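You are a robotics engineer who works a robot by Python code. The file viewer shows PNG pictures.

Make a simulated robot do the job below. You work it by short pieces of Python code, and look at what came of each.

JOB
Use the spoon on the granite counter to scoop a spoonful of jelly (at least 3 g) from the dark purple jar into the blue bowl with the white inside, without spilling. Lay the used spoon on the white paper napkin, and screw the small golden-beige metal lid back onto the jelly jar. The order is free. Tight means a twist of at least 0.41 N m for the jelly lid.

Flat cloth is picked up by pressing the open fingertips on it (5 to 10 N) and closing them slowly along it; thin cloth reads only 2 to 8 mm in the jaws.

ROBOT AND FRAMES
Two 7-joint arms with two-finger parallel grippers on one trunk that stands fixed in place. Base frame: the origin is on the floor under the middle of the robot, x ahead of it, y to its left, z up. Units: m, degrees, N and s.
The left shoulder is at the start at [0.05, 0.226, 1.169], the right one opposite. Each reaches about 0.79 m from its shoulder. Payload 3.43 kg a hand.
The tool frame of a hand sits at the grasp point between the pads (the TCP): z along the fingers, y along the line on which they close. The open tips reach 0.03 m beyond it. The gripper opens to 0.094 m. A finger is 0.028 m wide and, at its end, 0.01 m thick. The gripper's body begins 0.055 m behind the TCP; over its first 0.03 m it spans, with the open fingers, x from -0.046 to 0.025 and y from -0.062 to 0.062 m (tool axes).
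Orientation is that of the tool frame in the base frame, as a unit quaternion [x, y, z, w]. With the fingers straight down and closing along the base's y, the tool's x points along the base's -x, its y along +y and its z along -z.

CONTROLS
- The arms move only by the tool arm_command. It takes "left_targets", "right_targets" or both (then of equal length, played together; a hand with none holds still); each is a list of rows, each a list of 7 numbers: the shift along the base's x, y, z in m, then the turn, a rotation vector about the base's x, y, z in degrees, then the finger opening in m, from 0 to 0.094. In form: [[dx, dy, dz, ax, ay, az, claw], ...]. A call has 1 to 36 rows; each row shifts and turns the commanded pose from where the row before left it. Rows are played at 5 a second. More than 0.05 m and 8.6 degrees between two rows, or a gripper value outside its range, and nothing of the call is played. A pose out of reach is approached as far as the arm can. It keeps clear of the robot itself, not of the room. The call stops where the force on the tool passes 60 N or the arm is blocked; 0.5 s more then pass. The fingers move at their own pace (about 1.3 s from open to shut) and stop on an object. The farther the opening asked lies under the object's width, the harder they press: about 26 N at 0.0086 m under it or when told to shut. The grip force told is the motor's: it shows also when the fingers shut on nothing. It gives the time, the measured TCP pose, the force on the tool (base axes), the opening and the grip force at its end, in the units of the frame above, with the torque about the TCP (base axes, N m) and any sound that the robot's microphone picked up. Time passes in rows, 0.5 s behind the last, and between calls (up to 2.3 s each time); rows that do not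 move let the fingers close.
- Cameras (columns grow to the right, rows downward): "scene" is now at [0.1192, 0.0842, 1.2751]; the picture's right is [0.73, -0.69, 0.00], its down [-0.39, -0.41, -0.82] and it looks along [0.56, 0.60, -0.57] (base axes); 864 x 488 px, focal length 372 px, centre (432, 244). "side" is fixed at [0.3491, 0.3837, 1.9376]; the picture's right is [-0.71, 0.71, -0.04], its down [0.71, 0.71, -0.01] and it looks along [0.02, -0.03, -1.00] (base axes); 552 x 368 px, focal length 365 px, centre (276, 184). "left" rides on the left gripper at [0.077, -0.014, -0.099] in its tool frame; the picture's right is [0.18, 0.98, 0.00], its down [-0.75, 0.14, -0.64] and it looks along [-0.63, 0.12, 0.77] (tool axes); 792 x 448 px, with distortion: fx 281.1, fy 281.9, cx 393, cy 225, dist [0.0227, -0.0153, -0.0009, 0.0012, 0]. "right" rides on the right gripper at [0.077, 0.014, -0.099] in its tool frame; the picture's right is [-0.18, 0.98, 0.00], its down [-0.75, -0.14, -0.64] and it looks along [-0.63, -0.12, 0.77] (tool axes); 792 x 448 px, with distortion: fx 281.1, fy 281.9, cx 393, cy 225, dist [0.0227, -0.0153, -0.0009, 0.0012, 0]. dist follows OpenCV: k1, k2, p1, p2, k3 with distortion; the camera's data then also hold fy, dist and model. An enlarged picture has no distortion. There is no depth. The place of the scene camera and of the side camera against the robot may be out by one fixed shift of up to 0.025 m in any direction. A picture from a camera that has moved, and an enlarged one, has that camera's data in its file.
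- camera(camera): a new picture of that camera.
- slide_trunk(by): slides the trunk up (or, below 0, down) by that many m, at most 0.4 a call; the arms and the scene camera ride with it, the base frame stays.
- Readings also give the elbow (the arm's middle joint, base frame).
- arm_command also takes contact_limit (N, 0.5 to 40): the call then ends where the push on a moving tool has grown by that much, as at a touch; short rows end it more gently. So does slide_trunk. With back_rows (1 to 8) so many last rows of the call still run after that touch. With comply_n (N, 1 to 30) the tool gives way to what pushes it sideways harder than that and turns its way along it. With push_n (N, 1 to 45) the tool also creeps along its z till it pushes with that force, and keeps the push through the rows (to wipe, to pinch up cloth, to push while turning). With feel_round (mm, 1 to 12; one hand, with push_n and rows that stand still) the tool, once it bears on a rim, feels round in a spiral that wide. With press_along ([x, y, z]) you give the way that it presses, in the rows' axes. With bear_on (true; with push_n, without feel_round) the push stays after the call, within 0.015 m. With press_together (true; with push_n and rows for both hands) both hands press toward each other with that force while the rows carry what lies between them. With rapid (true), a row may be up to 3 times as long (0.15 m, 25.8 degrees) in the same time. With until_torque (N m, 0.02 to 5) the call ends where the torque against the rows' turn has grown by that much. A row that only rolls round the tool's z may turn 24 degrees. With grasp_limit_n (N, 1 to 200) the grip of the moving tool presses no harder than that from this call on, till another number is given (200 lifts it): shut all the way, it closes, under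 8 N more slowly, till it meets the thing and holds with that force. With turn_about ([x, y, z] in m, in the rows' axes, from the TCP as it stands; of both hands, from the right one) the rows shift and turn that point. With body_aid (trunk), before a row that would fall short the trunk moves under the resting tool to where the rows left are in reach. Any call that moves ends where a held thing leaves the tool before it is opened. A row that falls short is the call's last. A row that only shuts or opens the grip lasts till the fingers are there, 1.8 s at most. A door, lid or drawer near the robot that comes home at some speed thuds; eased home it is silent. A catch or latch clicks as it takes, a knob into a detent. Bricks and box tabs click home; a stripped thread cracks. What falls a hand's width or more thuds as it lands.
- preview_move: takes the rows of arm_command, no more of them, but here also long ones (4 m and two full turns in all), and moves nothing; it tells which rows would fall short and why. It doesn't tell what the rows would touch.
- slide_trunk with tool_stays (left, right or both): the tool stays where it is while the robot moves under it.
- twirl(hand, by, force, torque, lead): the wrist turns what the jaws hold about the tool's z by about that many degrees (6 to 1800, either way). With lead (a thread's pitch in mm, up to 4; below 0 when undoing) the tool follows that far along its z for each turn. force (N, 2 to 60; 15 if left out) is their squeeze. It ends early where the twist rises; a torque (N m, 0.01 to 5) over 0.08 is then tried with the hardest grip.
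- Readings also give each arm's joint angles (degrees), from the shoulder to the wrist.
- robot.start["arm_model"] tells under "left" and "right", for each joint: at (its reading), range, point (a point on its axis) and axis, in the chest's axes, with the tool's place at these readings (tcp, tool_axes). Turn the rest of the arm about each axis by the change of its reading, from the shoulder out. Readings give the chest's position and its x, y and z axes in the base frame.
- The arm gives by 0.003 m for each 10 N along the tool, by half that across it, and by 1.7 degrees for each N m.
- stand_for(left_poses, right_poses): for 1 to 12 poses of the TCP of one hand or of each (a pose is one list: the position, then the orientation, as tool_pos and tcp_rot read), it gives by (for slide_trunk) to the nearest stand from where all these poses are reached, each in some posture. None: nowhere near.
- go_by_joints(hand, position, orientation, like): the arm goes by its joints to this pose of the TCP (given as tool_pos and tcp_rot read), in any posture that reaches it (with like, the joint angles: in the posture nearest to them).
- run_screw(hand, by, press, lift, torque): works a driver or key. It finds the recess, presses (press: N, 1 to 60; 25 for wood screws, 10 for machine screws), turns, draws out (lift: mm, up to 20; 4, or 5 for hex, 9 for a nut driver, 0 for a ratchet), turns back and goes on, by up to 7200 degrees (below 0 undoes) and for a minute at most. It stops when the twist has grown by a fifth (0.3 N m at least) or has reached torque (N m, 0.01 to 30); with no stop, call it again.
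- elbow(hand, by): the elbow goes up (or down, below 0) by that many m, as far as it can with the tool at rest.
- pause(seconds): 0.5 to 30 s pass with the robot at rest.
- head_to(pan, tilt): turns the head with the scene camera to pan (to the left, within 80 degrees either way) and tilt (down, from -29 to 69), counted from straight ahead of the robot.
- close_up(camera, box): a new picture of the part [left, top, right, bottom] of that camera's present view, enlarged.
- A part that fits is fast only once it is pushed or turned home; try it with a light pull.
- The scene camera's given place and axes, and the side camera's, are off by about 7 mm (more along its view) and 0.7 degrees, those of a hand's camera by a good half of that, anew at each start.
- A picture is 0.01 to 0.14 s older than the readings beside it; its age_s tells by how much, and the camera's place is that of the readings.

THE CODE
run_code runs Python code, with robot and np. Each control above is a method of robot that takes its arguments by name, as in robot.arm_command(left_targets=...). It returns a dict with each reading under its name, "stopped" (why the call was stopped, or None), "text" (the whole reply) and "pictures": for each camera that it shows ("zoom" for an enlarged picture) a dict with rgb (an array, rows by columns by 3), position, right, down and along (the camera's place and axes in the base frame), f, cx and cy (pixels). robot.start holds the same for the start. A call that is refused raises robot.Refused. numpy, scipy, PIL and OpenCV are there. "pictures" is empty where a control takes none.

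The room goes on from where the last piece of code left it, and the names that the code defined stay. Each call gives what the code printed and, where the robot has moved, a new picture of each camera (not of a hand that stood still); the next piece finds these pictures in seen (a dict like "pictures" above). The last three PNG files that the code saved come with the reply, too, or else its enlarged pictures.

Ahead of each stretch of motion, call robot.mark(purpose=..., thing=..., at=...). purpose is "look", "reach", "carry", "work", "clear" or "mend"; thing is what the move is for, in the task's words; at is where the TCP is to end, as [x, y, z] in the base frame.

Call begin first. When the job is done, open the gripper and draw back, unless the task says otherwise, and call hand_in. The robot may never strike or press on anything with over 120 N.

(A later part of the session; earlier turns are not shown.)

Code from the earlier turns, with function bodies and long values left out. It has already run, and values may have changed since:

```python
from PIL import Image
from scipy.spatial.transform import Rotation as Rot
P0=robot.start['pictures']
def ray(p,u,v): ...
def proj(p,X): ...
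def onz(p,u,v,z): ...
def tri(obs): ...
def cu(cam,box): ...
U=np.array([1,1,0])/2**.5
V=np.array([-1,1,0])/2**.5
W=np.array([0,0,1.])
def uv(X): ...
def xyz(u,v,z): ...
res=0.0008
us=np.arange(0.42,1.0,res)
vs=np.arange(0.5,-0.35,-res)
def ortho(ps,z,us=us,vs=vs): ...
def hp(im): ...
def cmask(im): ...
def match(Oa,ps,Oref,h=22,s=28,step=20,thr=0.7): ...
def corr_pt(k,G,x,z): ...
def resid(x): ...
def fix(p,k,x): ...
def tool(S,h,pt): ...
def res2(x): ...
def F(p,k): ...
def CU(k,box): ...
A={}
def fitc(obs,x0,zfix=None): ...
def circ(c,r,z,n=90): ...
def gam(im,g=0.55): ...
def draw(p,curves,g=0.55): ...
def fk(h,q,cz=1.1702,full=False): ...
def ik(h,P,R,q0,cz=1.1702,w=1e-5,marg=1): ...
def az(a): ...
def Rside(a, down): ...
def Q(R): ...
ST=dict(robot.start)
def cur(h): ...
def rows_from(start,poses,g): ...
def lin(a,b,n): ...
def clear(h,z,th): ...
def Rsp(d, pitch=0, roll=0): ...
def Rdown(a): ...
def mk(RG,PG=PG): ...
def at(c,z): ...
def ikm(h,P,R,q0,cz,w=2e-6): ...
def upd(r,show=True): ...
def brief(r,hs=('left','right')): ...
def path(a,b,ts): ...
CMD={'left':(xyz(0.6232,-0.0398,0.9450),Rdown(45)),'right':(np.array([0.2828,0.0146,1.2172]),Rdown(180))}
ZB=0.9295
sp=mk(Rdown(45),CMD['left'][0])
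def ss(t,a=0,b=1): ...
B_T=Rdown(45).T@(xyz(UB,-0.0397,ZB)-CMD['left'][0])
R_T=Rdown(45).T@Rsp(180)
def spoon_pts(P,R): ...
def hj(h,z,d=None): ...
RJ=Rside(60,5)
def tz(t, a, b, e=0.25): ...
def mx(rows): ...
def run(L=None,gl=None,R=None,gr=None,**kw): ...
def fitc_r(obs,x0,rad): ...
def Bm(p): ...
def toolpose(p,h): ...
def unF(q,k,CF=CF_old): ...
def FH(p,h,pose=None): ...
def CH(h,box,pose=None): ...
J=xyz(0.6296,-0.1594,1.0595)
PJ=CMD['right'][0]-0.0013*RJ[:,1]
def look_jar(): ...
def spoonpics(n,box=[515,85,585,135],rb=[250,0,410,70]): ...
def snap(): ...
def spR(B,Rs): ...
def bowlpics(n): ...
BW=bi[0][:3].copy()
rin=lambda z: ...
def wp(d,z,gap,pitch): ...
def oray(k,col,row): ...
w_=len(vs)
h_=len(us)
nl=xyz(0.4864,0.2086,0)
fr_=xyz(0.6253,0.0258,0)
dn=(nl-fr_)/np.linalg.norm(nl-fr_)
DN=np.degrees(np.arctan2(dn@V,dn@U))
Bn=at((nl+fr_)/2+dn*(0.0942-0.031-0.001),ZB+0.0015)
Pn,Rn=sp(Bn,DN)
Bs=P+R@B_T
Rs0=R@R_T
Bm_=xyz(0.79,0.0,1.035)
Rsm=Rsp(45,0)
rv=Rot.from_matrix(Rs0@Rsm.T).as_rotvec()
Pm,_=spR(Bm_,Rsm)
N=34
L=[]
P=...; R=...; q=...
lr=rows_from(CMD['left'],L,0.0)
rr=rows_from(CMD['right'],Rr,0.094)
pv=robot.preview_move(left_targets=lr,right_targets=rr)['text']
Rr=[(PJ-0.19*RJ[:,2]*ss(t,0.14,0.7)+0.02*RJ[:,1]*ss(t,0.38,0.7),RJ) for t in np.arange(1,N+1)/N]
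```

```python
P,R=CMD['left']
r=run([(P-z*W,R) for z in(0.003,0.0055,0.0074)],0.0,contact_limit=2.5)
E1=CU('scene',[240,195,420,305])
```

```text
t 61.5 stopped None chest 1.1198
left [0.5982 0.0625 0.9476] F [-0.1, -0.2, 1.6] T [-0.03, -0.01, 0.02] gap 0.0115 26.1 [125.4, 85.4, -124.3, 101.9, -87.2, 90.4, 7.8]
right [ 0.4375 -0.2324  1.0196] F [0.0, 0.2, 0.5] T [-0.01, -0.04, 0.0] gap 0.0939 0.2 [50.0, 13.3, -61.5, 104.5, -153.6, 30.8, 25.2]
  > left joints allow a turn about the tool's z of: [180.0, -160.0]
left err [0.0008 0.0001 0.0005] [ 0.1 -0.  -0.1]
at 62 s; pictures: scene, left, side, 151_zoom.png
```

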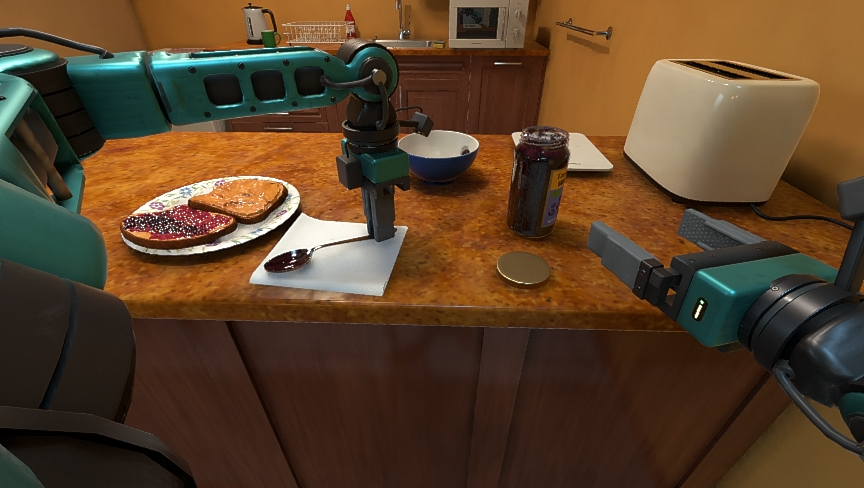

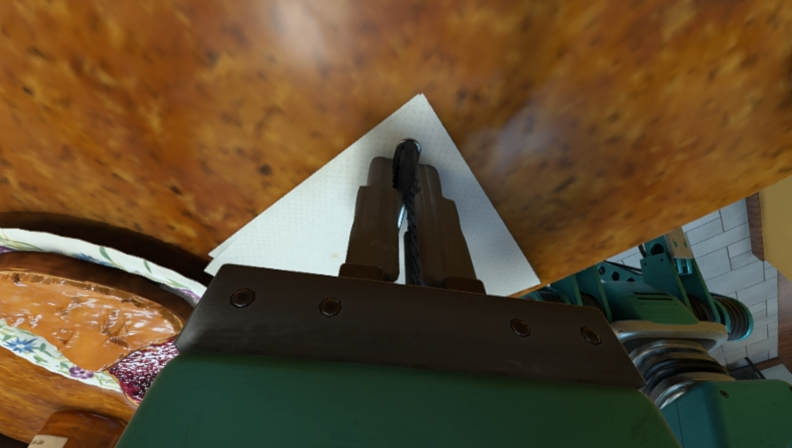

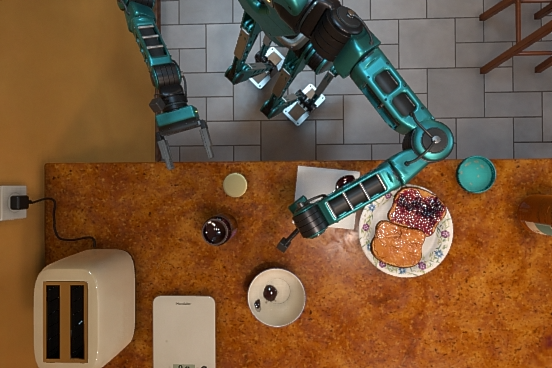

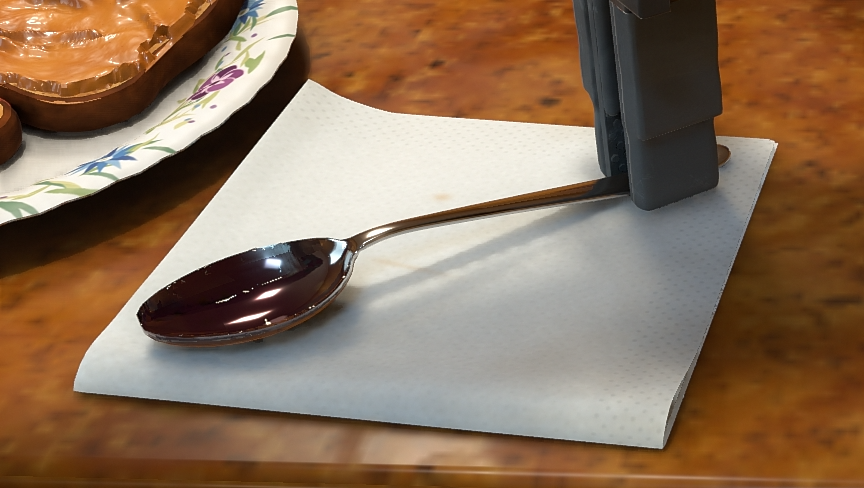

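```python
P,R=CMD['left']
robot.mark(purpose='clear',thing='used spoon',at=(P+0.03*W).tolist())
run([(P+z*W,R) for z in(0.0003,0.0006,0.001,0.003,0.012,0.026)],[0.02,0.026,0.028,0.03,0.03,0.034])
E4=CU('scene',[485,235,565,300]);E5=CU('side',[212,165,258,203]);E6=CH('right',[290,180,390,265])
LID=xyz(0.5208,-0.1296,0.9243)
cs=[(circ(LID,0.0331,LID[2],40),(0,255,0)),(circ(LID,0.0337,0.9152,40),(0,255,255))]
im=np.zeros((488+448,864+552,3),np.uint8);im[:488,:864]=draw(E4,cs,.8);im[:368,864:]=draw(E5,cs,.8);x=draw(E6,cs,.8);im[488:488+x.shape[0],:792]=x
Image.fromarray(im).save('a.png');Image.fromarray(cu('scene',[240,195,420,305])['rgb']).save('b.png')
```

```text
t 63.8 stopped None chest 1.1198
left [0.5966 0.0636 0.9724] F [-0.1, 0.2, -0.6] T [-0.01, -0.01, -0.01] gap 0.0336 0.0 [127.1, 85.1, -121.6, 101.5, -86.0, 94.7, 7.8]
right [ 0.4375 -0.2324  1.0195] F [-0.3, 0.0, 0.1] T [0.01, 0.02, 0.0] gap 0.0939 0.2 [50.0, 13.3, -61.5, 104.5, -153.6, 30.8, 25.2]
  > left joints allow a turn about the tool's z of: [180.0, -160.0]
left err [-0.0008  0.0012 -0.0007] [ 0.1 -0.  -0.1]
at 64 s; pictures: scene, left, side, a.png, b.png
```

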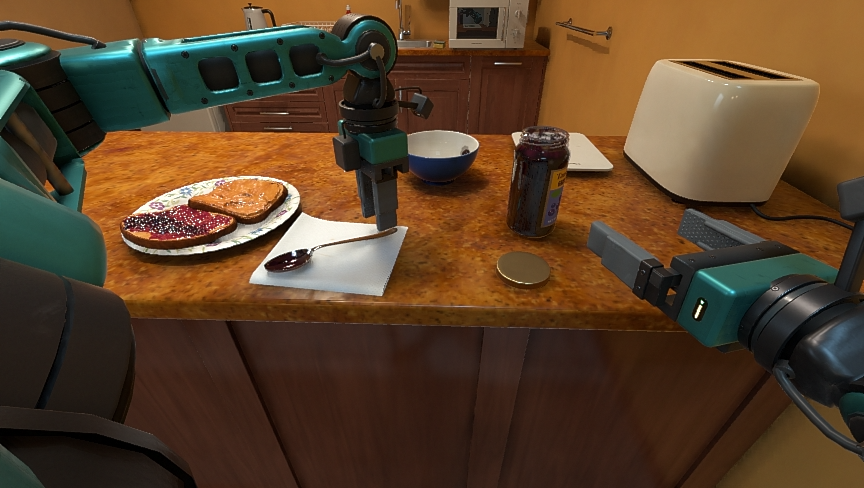

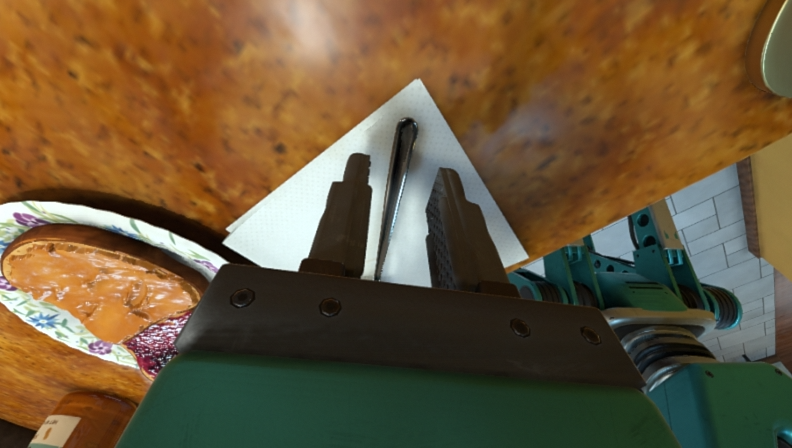

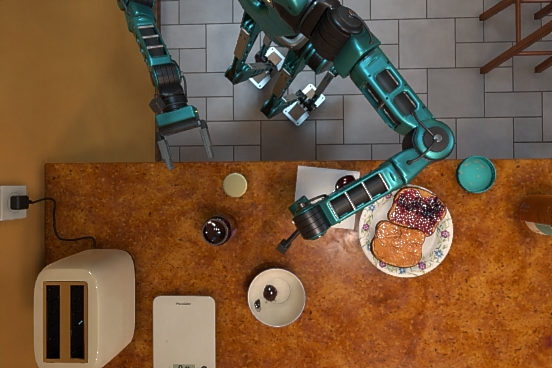

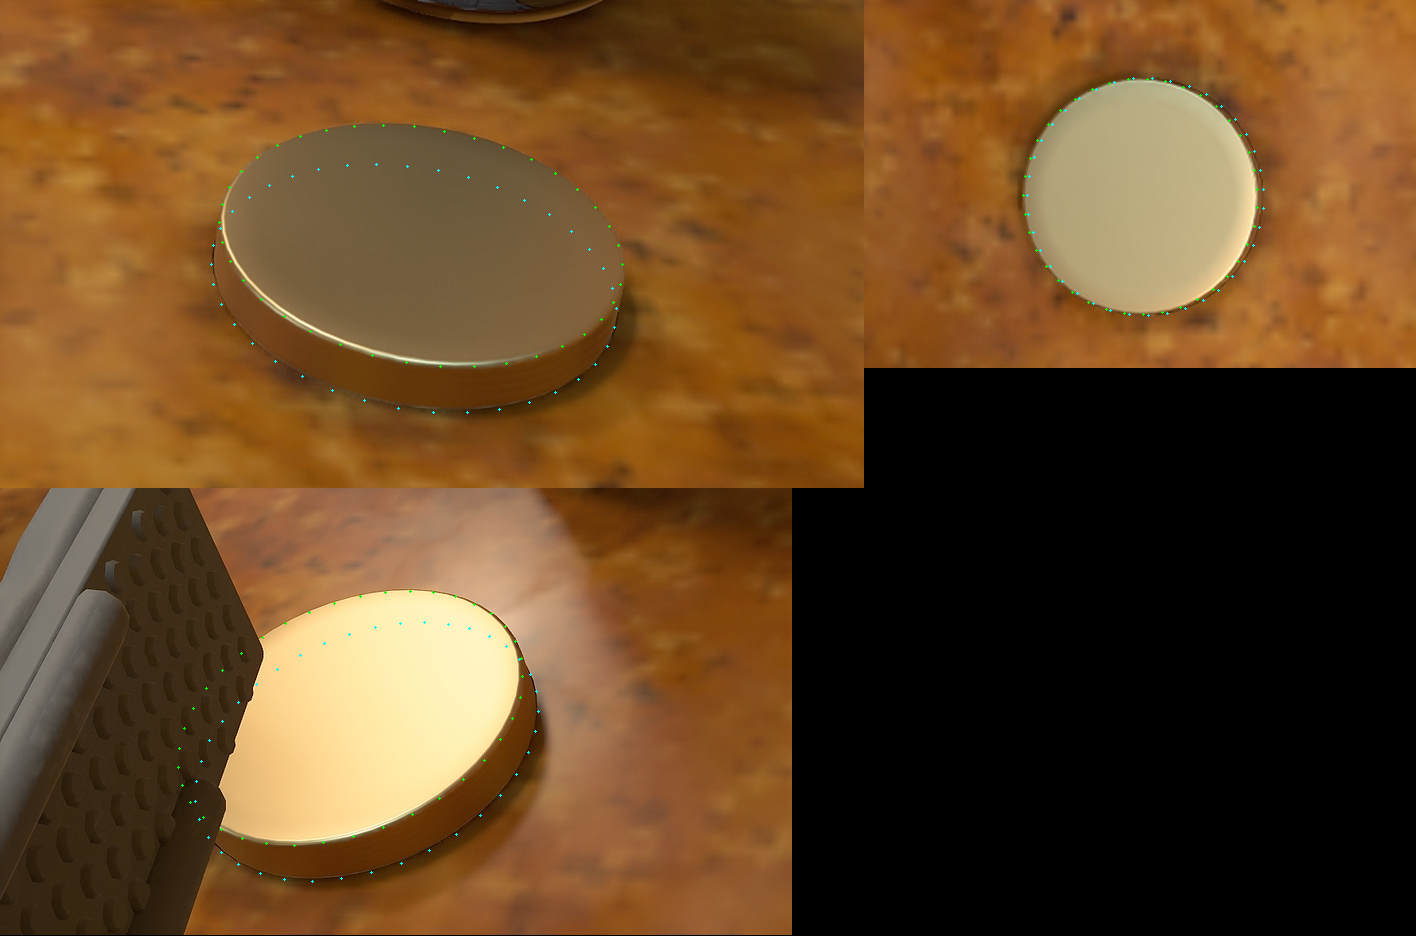

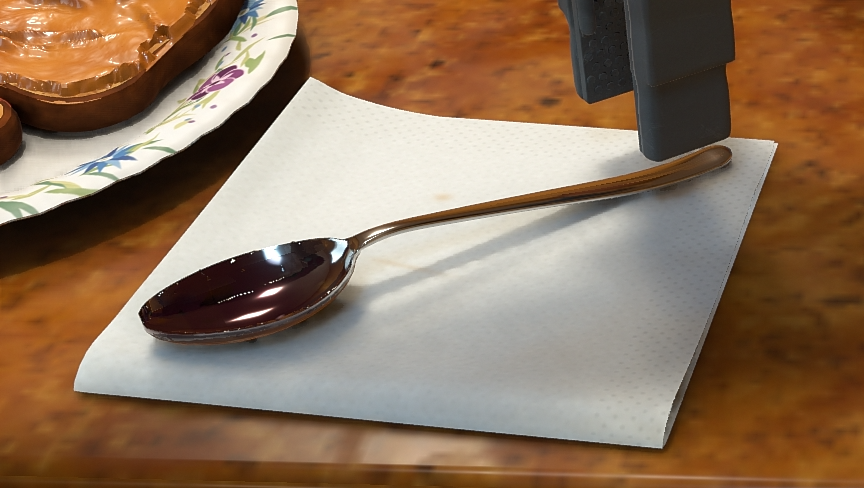

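```python
P,R=CMD['left'];a0=np.degrees(np.arctan2(R[1,0],R[0,0]));AL=105
PL=at(LID,0.9452);N=20;L=[];g=[]
c1=xyz(0.54,0.02,0.99);c2=xyz(0.505,-0.1296,1.0)
for t in np.arange(1,N+1)/N:
    s_=ss(t,0,0.8);Pk=(1-s_)**2*P+2*s_*(1-s_)*xyz(0.52,-0.02,0)+s_**2*PL
    Pk[2]=P[2]+0.005*ss(t,0,0.3)+(PL[2]-P[2]-0.005)*ss(t,0.62,1)
    L.append((Pk,Rdown(a0+(AL-a0)*tz(t,0,0.8,0.13))));g.append(min(0.084,0.034+0.13*t))
    Pk,Rk=L[-1];w=np.array([Pk+Rk@[x,y,0] for x in(-.02,.025) for y in(-.062,.062)]+[Pk+Rk@[x,y,0] for x in(.06,.11) for y in(-.04,.01)])
    print(round(np.linalg.norm(w[:,:2]-J[:2],axis=1).min()-0.0365,3),end=' ')
lr=rows_from(CMD['left'],L,g);pv=robot.preview_move(left_targets=lr)['text'];print(mx(lr),pv)
if pv.startswith('every'):
    robot.mark(purpose='reach',thing='golden-beige metal lid',at=PL.tolist())
    run(L,g)
    E7=CH('left',[270,80,540,280]);E8=CU('scene',[470,215,580,305])
    Image.fromarray(draw(E7,cs,.8)).save('a.png');Image.fromarray(draw(E8,cs,.8)).save('b.png')
```

```text
0.095 0.097 0.101 0.102 0.095 0.082 0.07 0.058 0.047 0.037 0.028 0.021 0.016 0.013 0.011 0.011 0.011 0.011 0.011 0.011 (np.float64(0.019320409058506318), np.float64(8.101345503585323)) every row is in reach
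t 68.0 stopped None chest 1.1198
left [ 0.5203 -0.1293  0.9454] F [-0.7, 0.3, 1.0] T [-0.02, -0.02, -0.01] gap 0.0843 0.1 [116.0, 52.1, -121.9, 100.4, -76.4, 77.1, 147.1]
right [ 0.4375 -0.2324  1.0195] F [0.2, 0.1, -0.6] T [0.0, 0.01, -0.03] gap 0.0939 0.1 [50.0, 13.3, -61.5, 104.5, -153.6, 30.8, 25.1]
  > left joints allow a turn about the tool's z of: [320.0, -30.0]
left err [-0.0005  0.0003  0.0002] [ 0.2  0.1 -0.3]
at 68 s; pictures: scene, left, side, a.png, b.png
```

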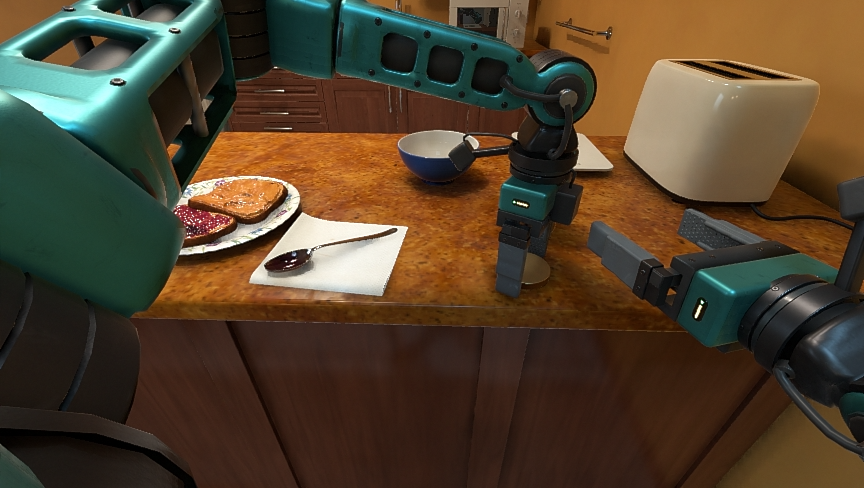

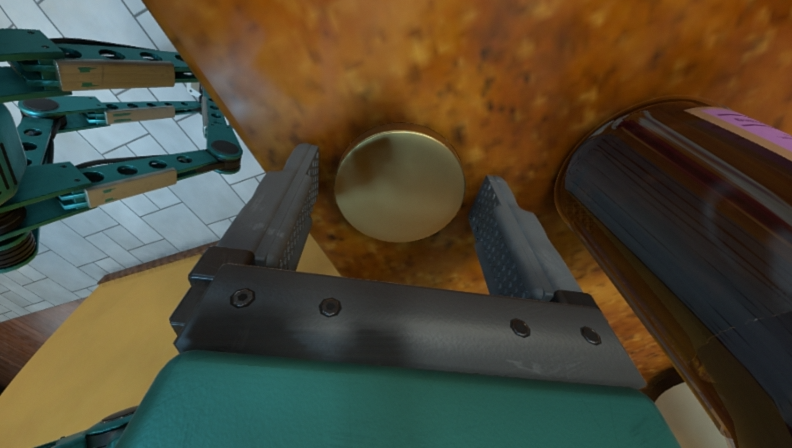

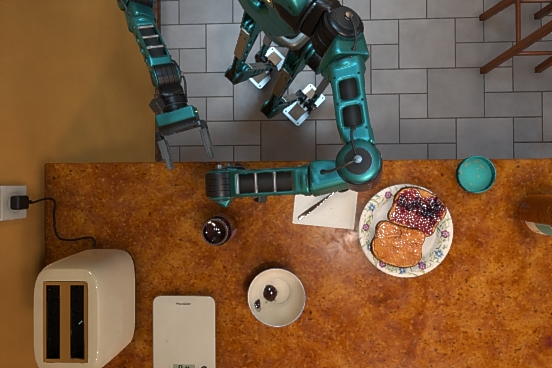

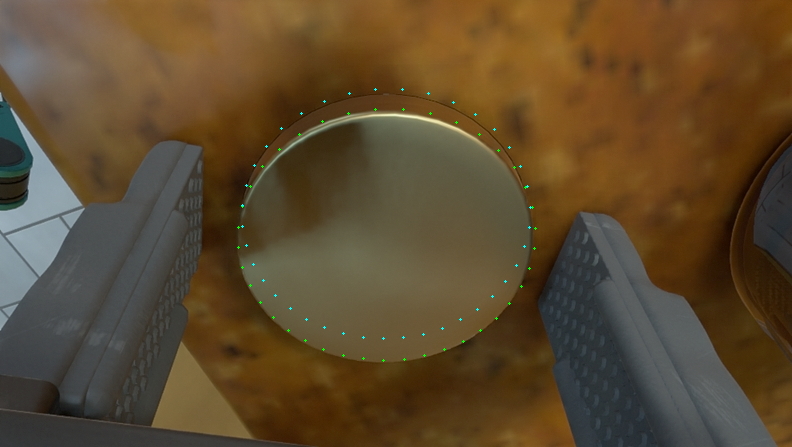

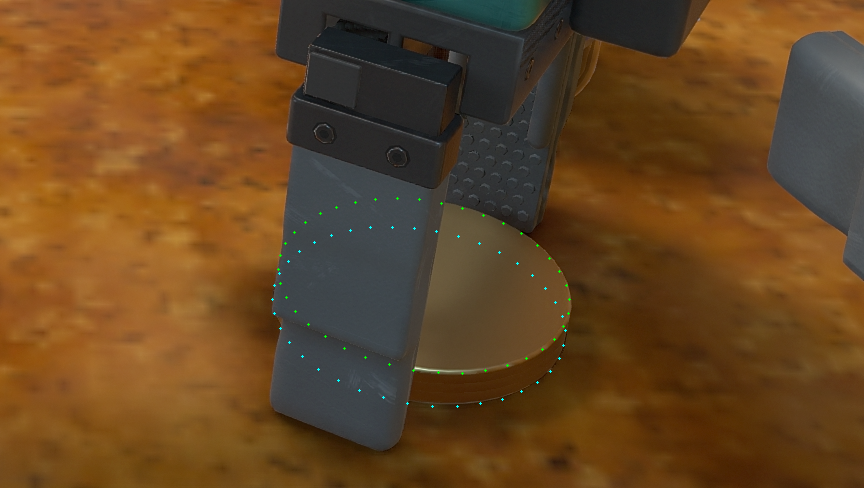

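```python
run([CMD['left']],0.05)
E9=CH('left',[270,80,540,280]);E10=CU('side',[195,208,241,250])
Image.fromarray(draw(E9,cs,.8)).save('a.png');Image.fromarray(np.hstack([draw(E10,[(circ(J,0.0303,J[2],40),(0,255,255))],.8),draw(A['jside'],[(circ(J,0.0303,J[2],40),(0,255,255))],.8)])).save('b.png')
N=24;L=[];Rr=[];P,R=CMD['left'];Pup=at(J,1.101);AJ=147
for t in np.arange(1,N+1)/N:
    Pk=P+(Pup-P)*ss(t,0.40,0.88);Pk[2]=P[2]+(1.106-P[2])*ss(t,0,0.52)-0.007*ss(t,0.75,1)
    L.append((Pk,Rdown(AL+(AJ-AL)*ss(t,0.4,0.92))))
    Rr.append((PJ-0.19*RJ[:,2]*(1-ss(t,0.36,1))+0.02*RJ[:,1]*(1-ss(t,0.4,0.7)),RJ))
lr=rows_from(CMD['left'],L,0.05);rr=rows_from(CMD['right'],Rr,0.094);pv=robot.preview_move(left_targets=lr,right_targets=rr)['text'];print(mx(lr),mx(rr),pv)
for (p,_),(p2,_) in zip(L,Rr):print(uv(p),uv(p2))
```

```text
t 68.8 stopped None chest 1.1198
left [ 0.5202 -0.1293  0.9454] F [-0.8, -0.2, 0.1] T [-0.01, 0.0, 0.03] gap 0.0664 25.7 [116.0, 52.1, -121.9, 100.5, -76.4, 77.1, 147.1]
right [ 0.4376 -0.2325  1.0194] F [0.0, 0.6, 0.2] T [-0.01, 0.01, -0.01] gap 0.0939 0.0 [50.0, 13.3, -61.5, 104.5, -153.6, 30.8, 25.1]
  > left joints allow a turn about the tool's z of: [320.0, -30.0]
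left err [-0.0006  0.0003  0.0002] [ 0.2  0.1 -0.3]
(np.float64(0.019252006366004215), np.float64(5.022286150938135)) (np.float64(0.018530977226406675), np.float64(0.0)) every row is in reach
[ 0.5208 -0.1296  0.9481] [ 0.4383 -0.2312  1.0198]
[ 0.5208 -0.1296  0.9563] [ 0.4383 -0.2312  1.0198]
[ 0.5208 -0.1296  0.9686] [ 0.4383 -0.2312  1.0198]
[ 0.5208 -0.1296  0.9842] [ 0.4383 -0.2312  1.0198]
[ 0.5208 -0.1296  1.002 ] [ 0.4383 -0.2312  1.0198]
[ 0.5208 -0.1296  1.021 ] [ 0.4383 -0.2312  1.0198]
[ 0.5208 -0.1296  1.0402] [ 0.4383 -0.2312  1.0198]
[ 0.5208 -0.1296  1.0587] [ 0.4383 -0.2312  1.0198]
[ 0.5208 -0.1296  1.0755] [ 0.4386 -0.2311  1.0198]
[ 0.5212 -0.1297  1.0895] [ 0.4423 -0.2299  1.0194]
[ 0.5252 -0.1308  1.0998] [ 0.4495 -0.2261  1.0187]
[ 0.533  -0.1329  1.1053] [ 0.4594 -0.2201  1.0177]
[ 0.5436 -0.1359  1.106 ] [ 0.4718 -0.2127  1.0165]
[ 0.5563 -0.1393  1.106 ] [ 0.4862 -0.2046  1.0151]
[ 0.5701 -0.1431  1.106 ] [ 0.5021 -0.1966  1.0136]
[ 0.5842 -0.147   1.106 ] [ 0.519  -0.1895  1.012 ]
[ 0.5978 -0.1507  1.106 ] [ 0.5367 -0.1841  1.0104]
[ 0.61  -0.154  1.106] [ 0.5541 -0.1794  1.0088]
[ 0.6199 -0.1567  1.1055] [ 0.5705 -0.175   1.0073]
[ 0.6267 -0.1586  1.1042] [ 0.5853 -0.1711  1.006 ]
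[ 0.6296 -0.1594  1.1025] [ 0.5978 -0.1677  1.0049]
[ 0.6296 -0.1594  1.1008] [ 0.6075 -0.1651  1.004 ]
[ 0.6296 -0.1594  1.0995] [ 0.6138 -0.1634  1.0034]
[ 0.6296 -0.1594  1.099 ] [ 0.616  -0.1629  1.0032]
at 69 s; pictures: scene, left, side, a.png, b.png
```

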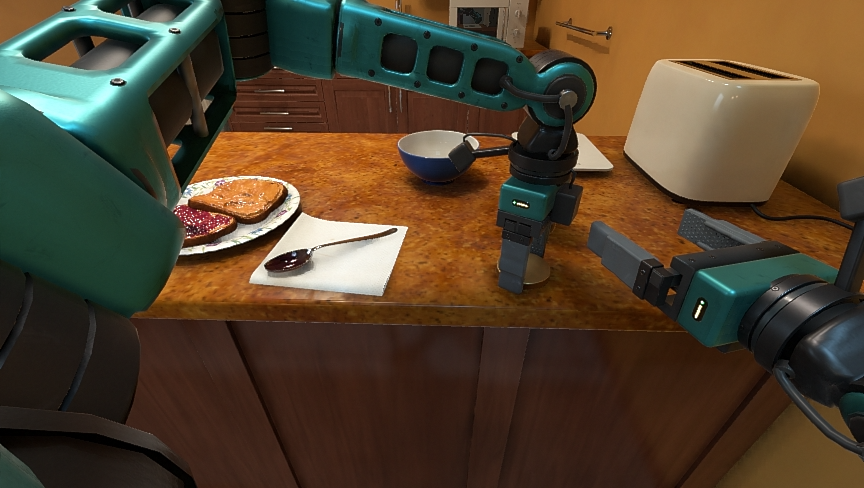

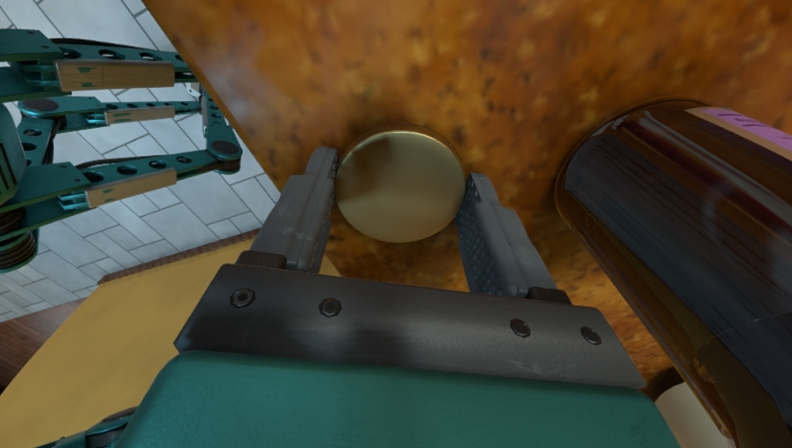

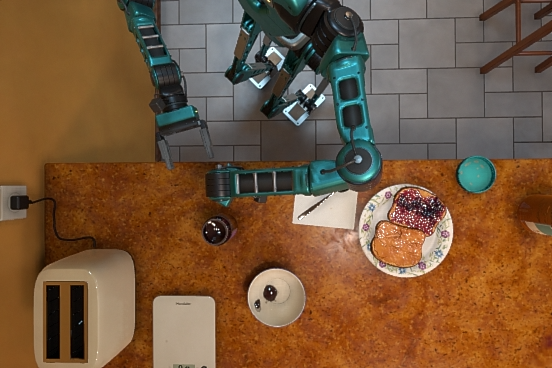

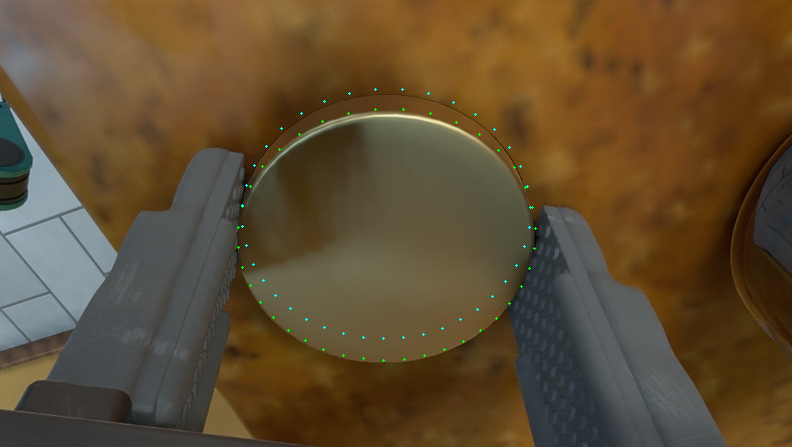

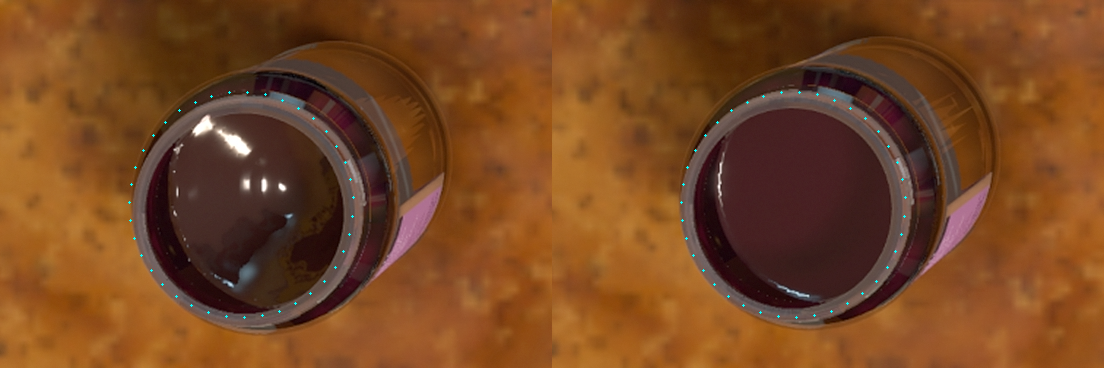

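```python
dJ=xyz(0.0011,0.0010,0);J=J+dJ;dR=RJ[:,1]*(dJ@RJ[:,1]);PJ=PJ+dR
ts=np.arange(1,N+1)/N
L=[(p+dJ*ss(t,.4,.88),R) for (p,R),t in zip(L,ts)];Rr=[(p+dR*ss(t,.4,.7),R) for (p,R),t in zip(Rr,ts)]
robot.mark(purpose='carry',thing='golden-beige metal lid onto the jelly jar',at=at(J,1.085).tolist())
run(L,0.05,Rr,0.094)
def lidpics():
    b={'r':CH('right',[220,0,540,190]),'s':CU('scene',[495,95,595,170]),'l':CH('left',[270,80,540,280])}
    P,R=CMD['left'];zb=P[2]-0.0303
    cs=[(circ(P,0.0334,zb,40),(0,255,0)),(circ(J,0.0303,J[2],40),(0,255,255))]
    for k,n in zip('srl','abc'):Image.fromarray(draw(b[k],cs,0.75)).save(n+'.png')
    return b
G1=lidpics()
```

```text
t 73.9 stopped None chest 1.1179
left [ 0.6297 -0.159   1.0981] F [-0.6, 0.4, -0.6] T [0.01, -0.03, -0.02] gap 0.0663 25.9 [121.9, 36.4, -119.2, 56.6, -64.5, 96.8, 161.9]
right [ 0.6145 -0.1623  1.0035] F [0.4, 0.6, 0.0] T [0.03, 0.0, 0.0] gap 0.0939 0.0 [67.1, -21.2, -72.1, 46.1, -144.2, 8.4, 20.9]
  > left joints allow a turn about the tool's z of: [330.0, -10.0]
  > right joints allow a turn about the tool's z of: [30.0, -220.0]
left err [-0.001  -0.0006 -0.0009] [ 0.4  0.  -0.1]
right err [-0.0013 -0.0001  0.0003] [-0.2  0.1 -0. ]
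at 74 s; pictures: scene, right, left, side, a.png, b.png, c.png
```

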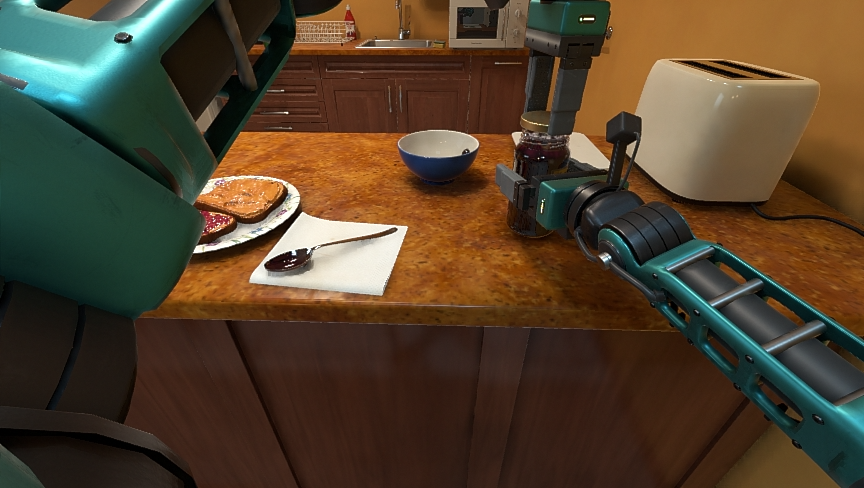

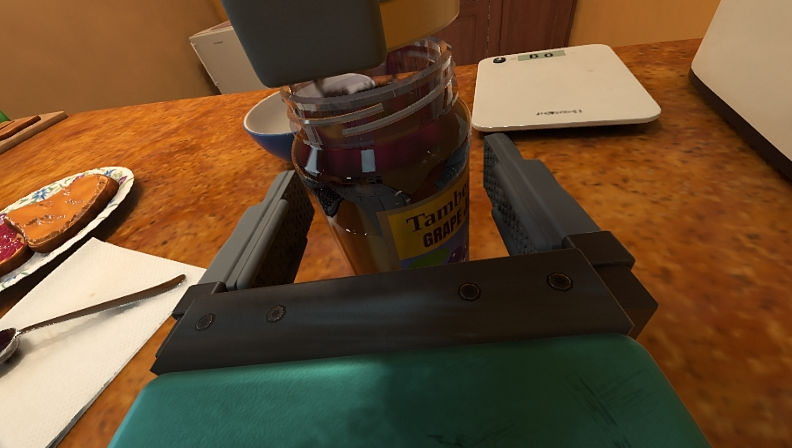

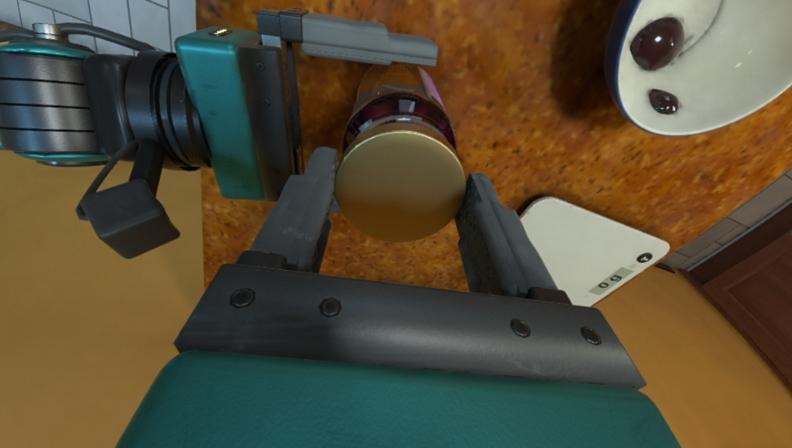

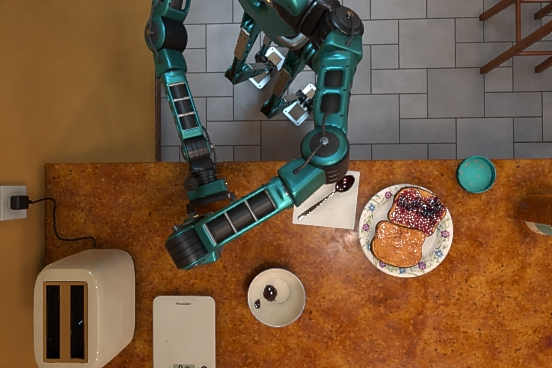

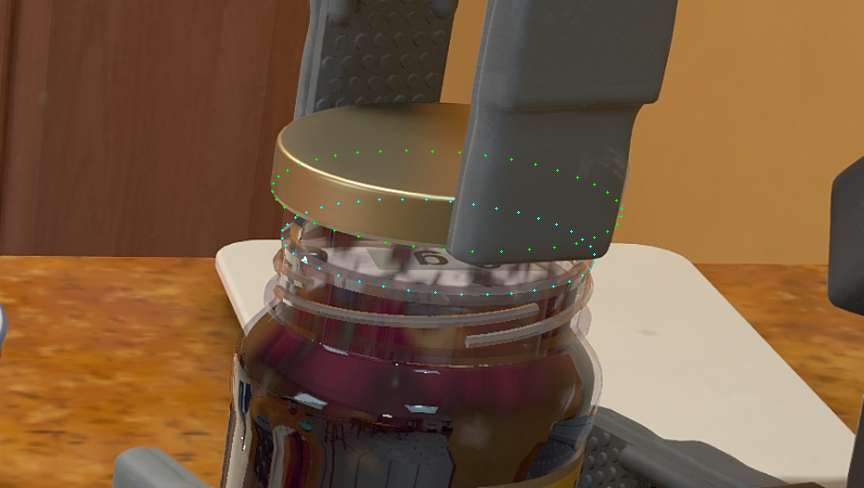

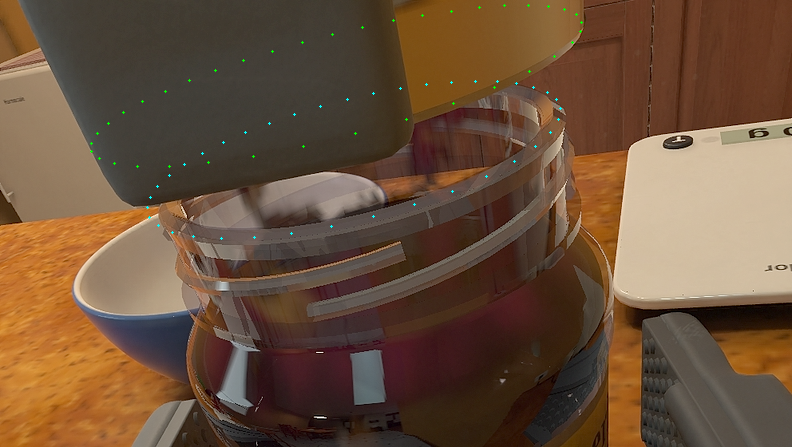

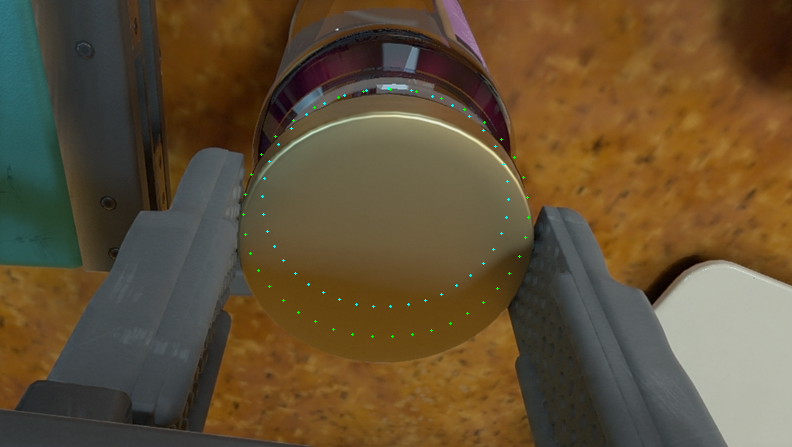

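```python
H1=CH('left',[610,0,720,125])
P,R=CMD['left']
run([(P-z*W,R) for z in(.001,.002,.003,.004,.005,.0055)],0.05,[CMD['right']]*6,[.082,.075,.07,.064,.055,.055])
G2=lidpics()
lz=CH('left',[330,50,470,180])
P,R=CMD['left']
cs=[(circ(P,0.0333,P[2]-0.0298,60),(0,255,0)),(circ(J,0.0303,J[2]-0.012,60),(0,255,255)),(circ(J,0.0362,1.030,60),(255,255,0))]
im=np.vstack([draw(lz,cs,.7),gam(H1['rgb'],.7)]);Image.fromarray(im).save('c.png')
```

```text
t 76.6 stopped None chest 1.1179
left [ 0.6308 -0.1578  1.093 ] F [1.0, -0.3, -0.4] T [0.04, 0.03, 0.01] gap 0.0663 26.3 [121.6, 36.8, -119.2, 57.3, -64.7, 96.1, 162.2]
right [ 0.6148 -0.1635  1.0043] F [0.2, -0.8, 0.5] T [0.02, 0.05, 0.02] gap 0.0716 22.8 [67.1, -21.1, -72.1, 46.1, -144.2, 8.4, 20.8]
  > left joints allow a turn about the tool's z of: [330.0, -10.0]
  > right joints allow a turn about the tool's z of: [30.0, -220.0]
left err [ 0.0001  0.0006 -0.0005] [ 0.4  0.  -0.1]
right err [-0.0011 -0.0013  0.0011] [-0.2 -0.1 -0.1]
at 77 s; pictures: scene, right, left, side, a.png, b.png, c.png
```

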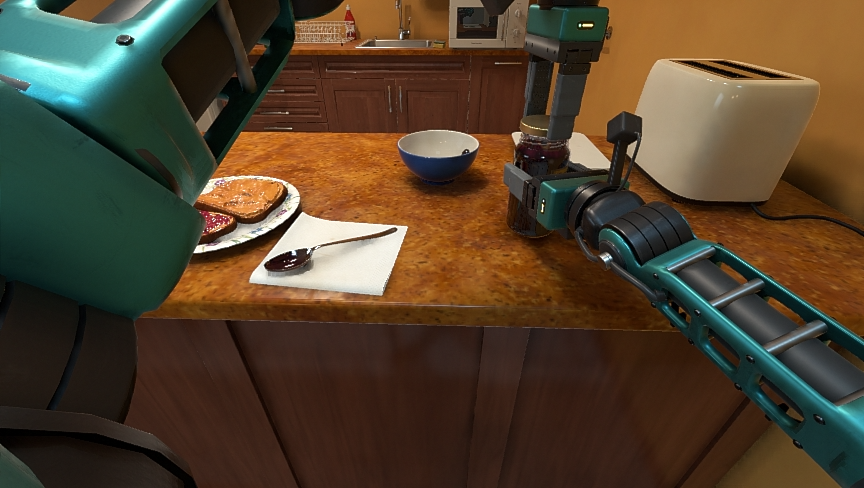

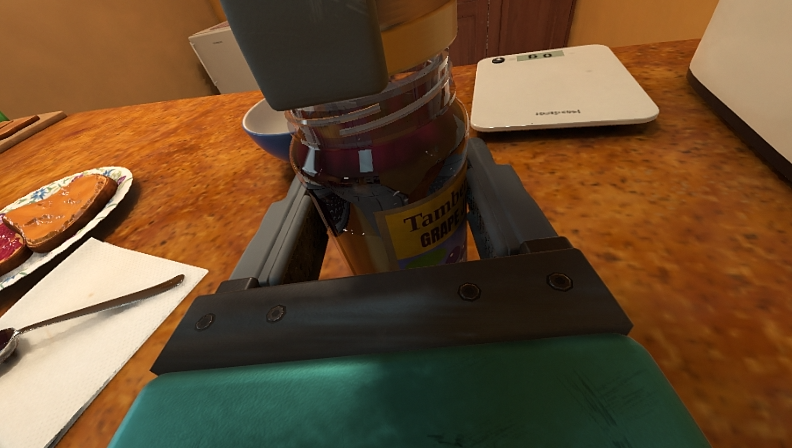

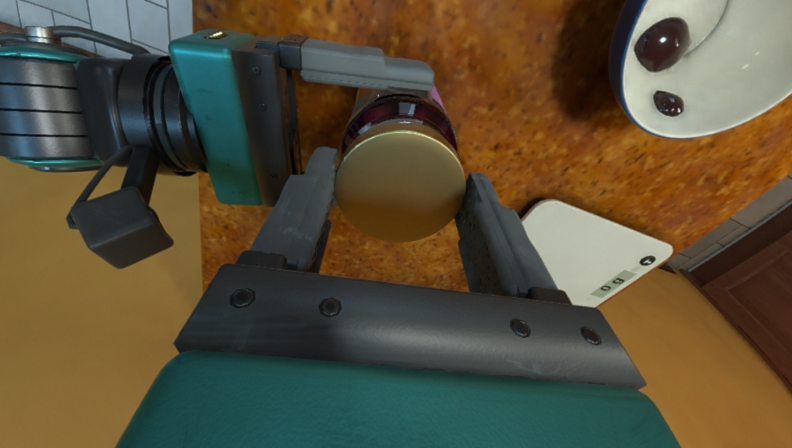

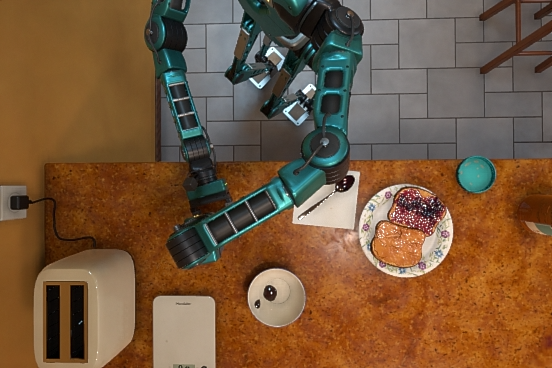

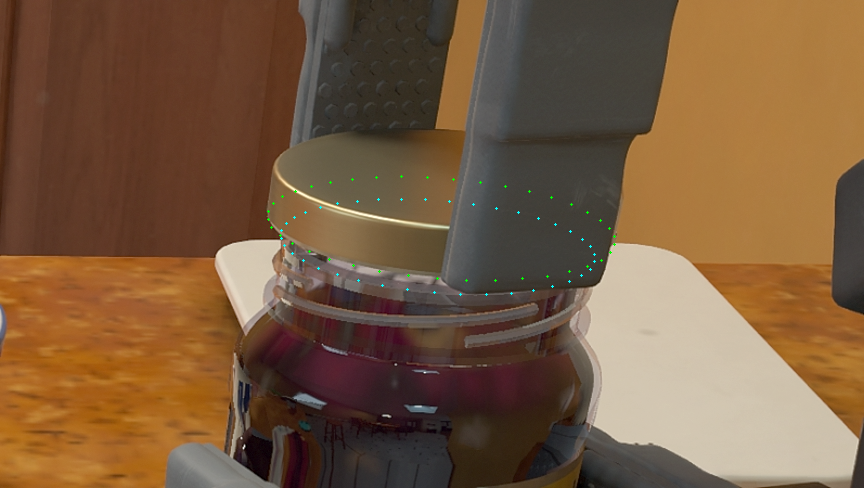

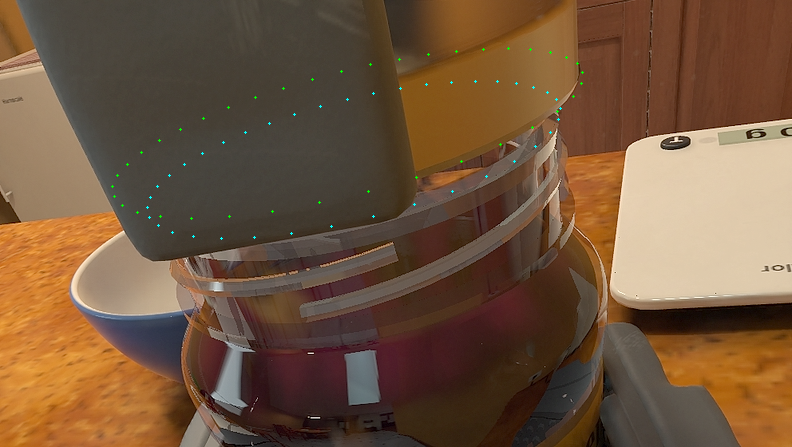

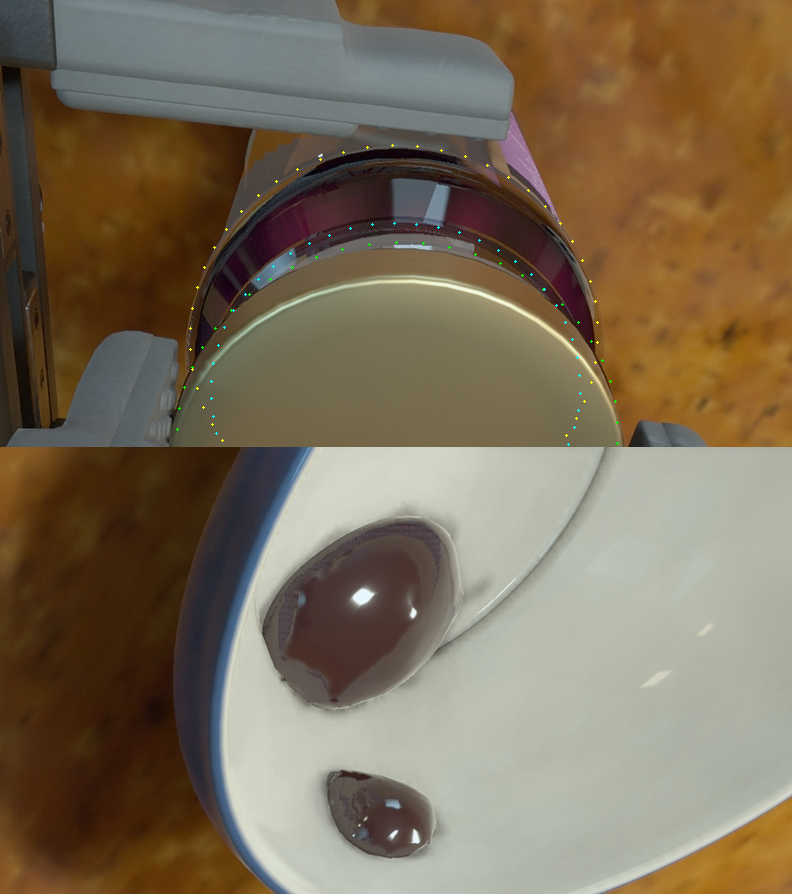

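```python
P,R=CMD['left'];d=xyz(0.0003,-0.0003,0)
r=run([(P+d-z*W,R) for z in(.002,.004,.005,.005,.005)],0.05,push_n=6)
CMD['left']=(at(CMD['left'][0],cur('left')[0][2]),R)
G3=lidpics()
```

```text
t 77.8 stopped None chest 1.118
left [ 0.6315 -0.1578  1.0847] F [1.3, -0.2, 6.1] T [-0.08, 0.16, -0.02] gap 0.0663 26.5 [120.8, 37.2, -119.2, 58.0, -64.9, 95.1, 162.4]
right [ 0.6147 -0.1634  1.0043] F [0.6, 0.6, 0.4] T [0.02, -0.08, -0.02] gap 0.0716 23.9 [67.2, -21.2, -72.2, 46.0, -144.2, 8.2, 20.8]
  > left joints allow a turn about the tool's z of: [330.0, -10.0]
left err [ 0.0005  0.0009 -0.0038] [ 0.2 -0.1 -0.1]
at 78 s; pictures: scene, left, side, a.png, b.png, c.png
```

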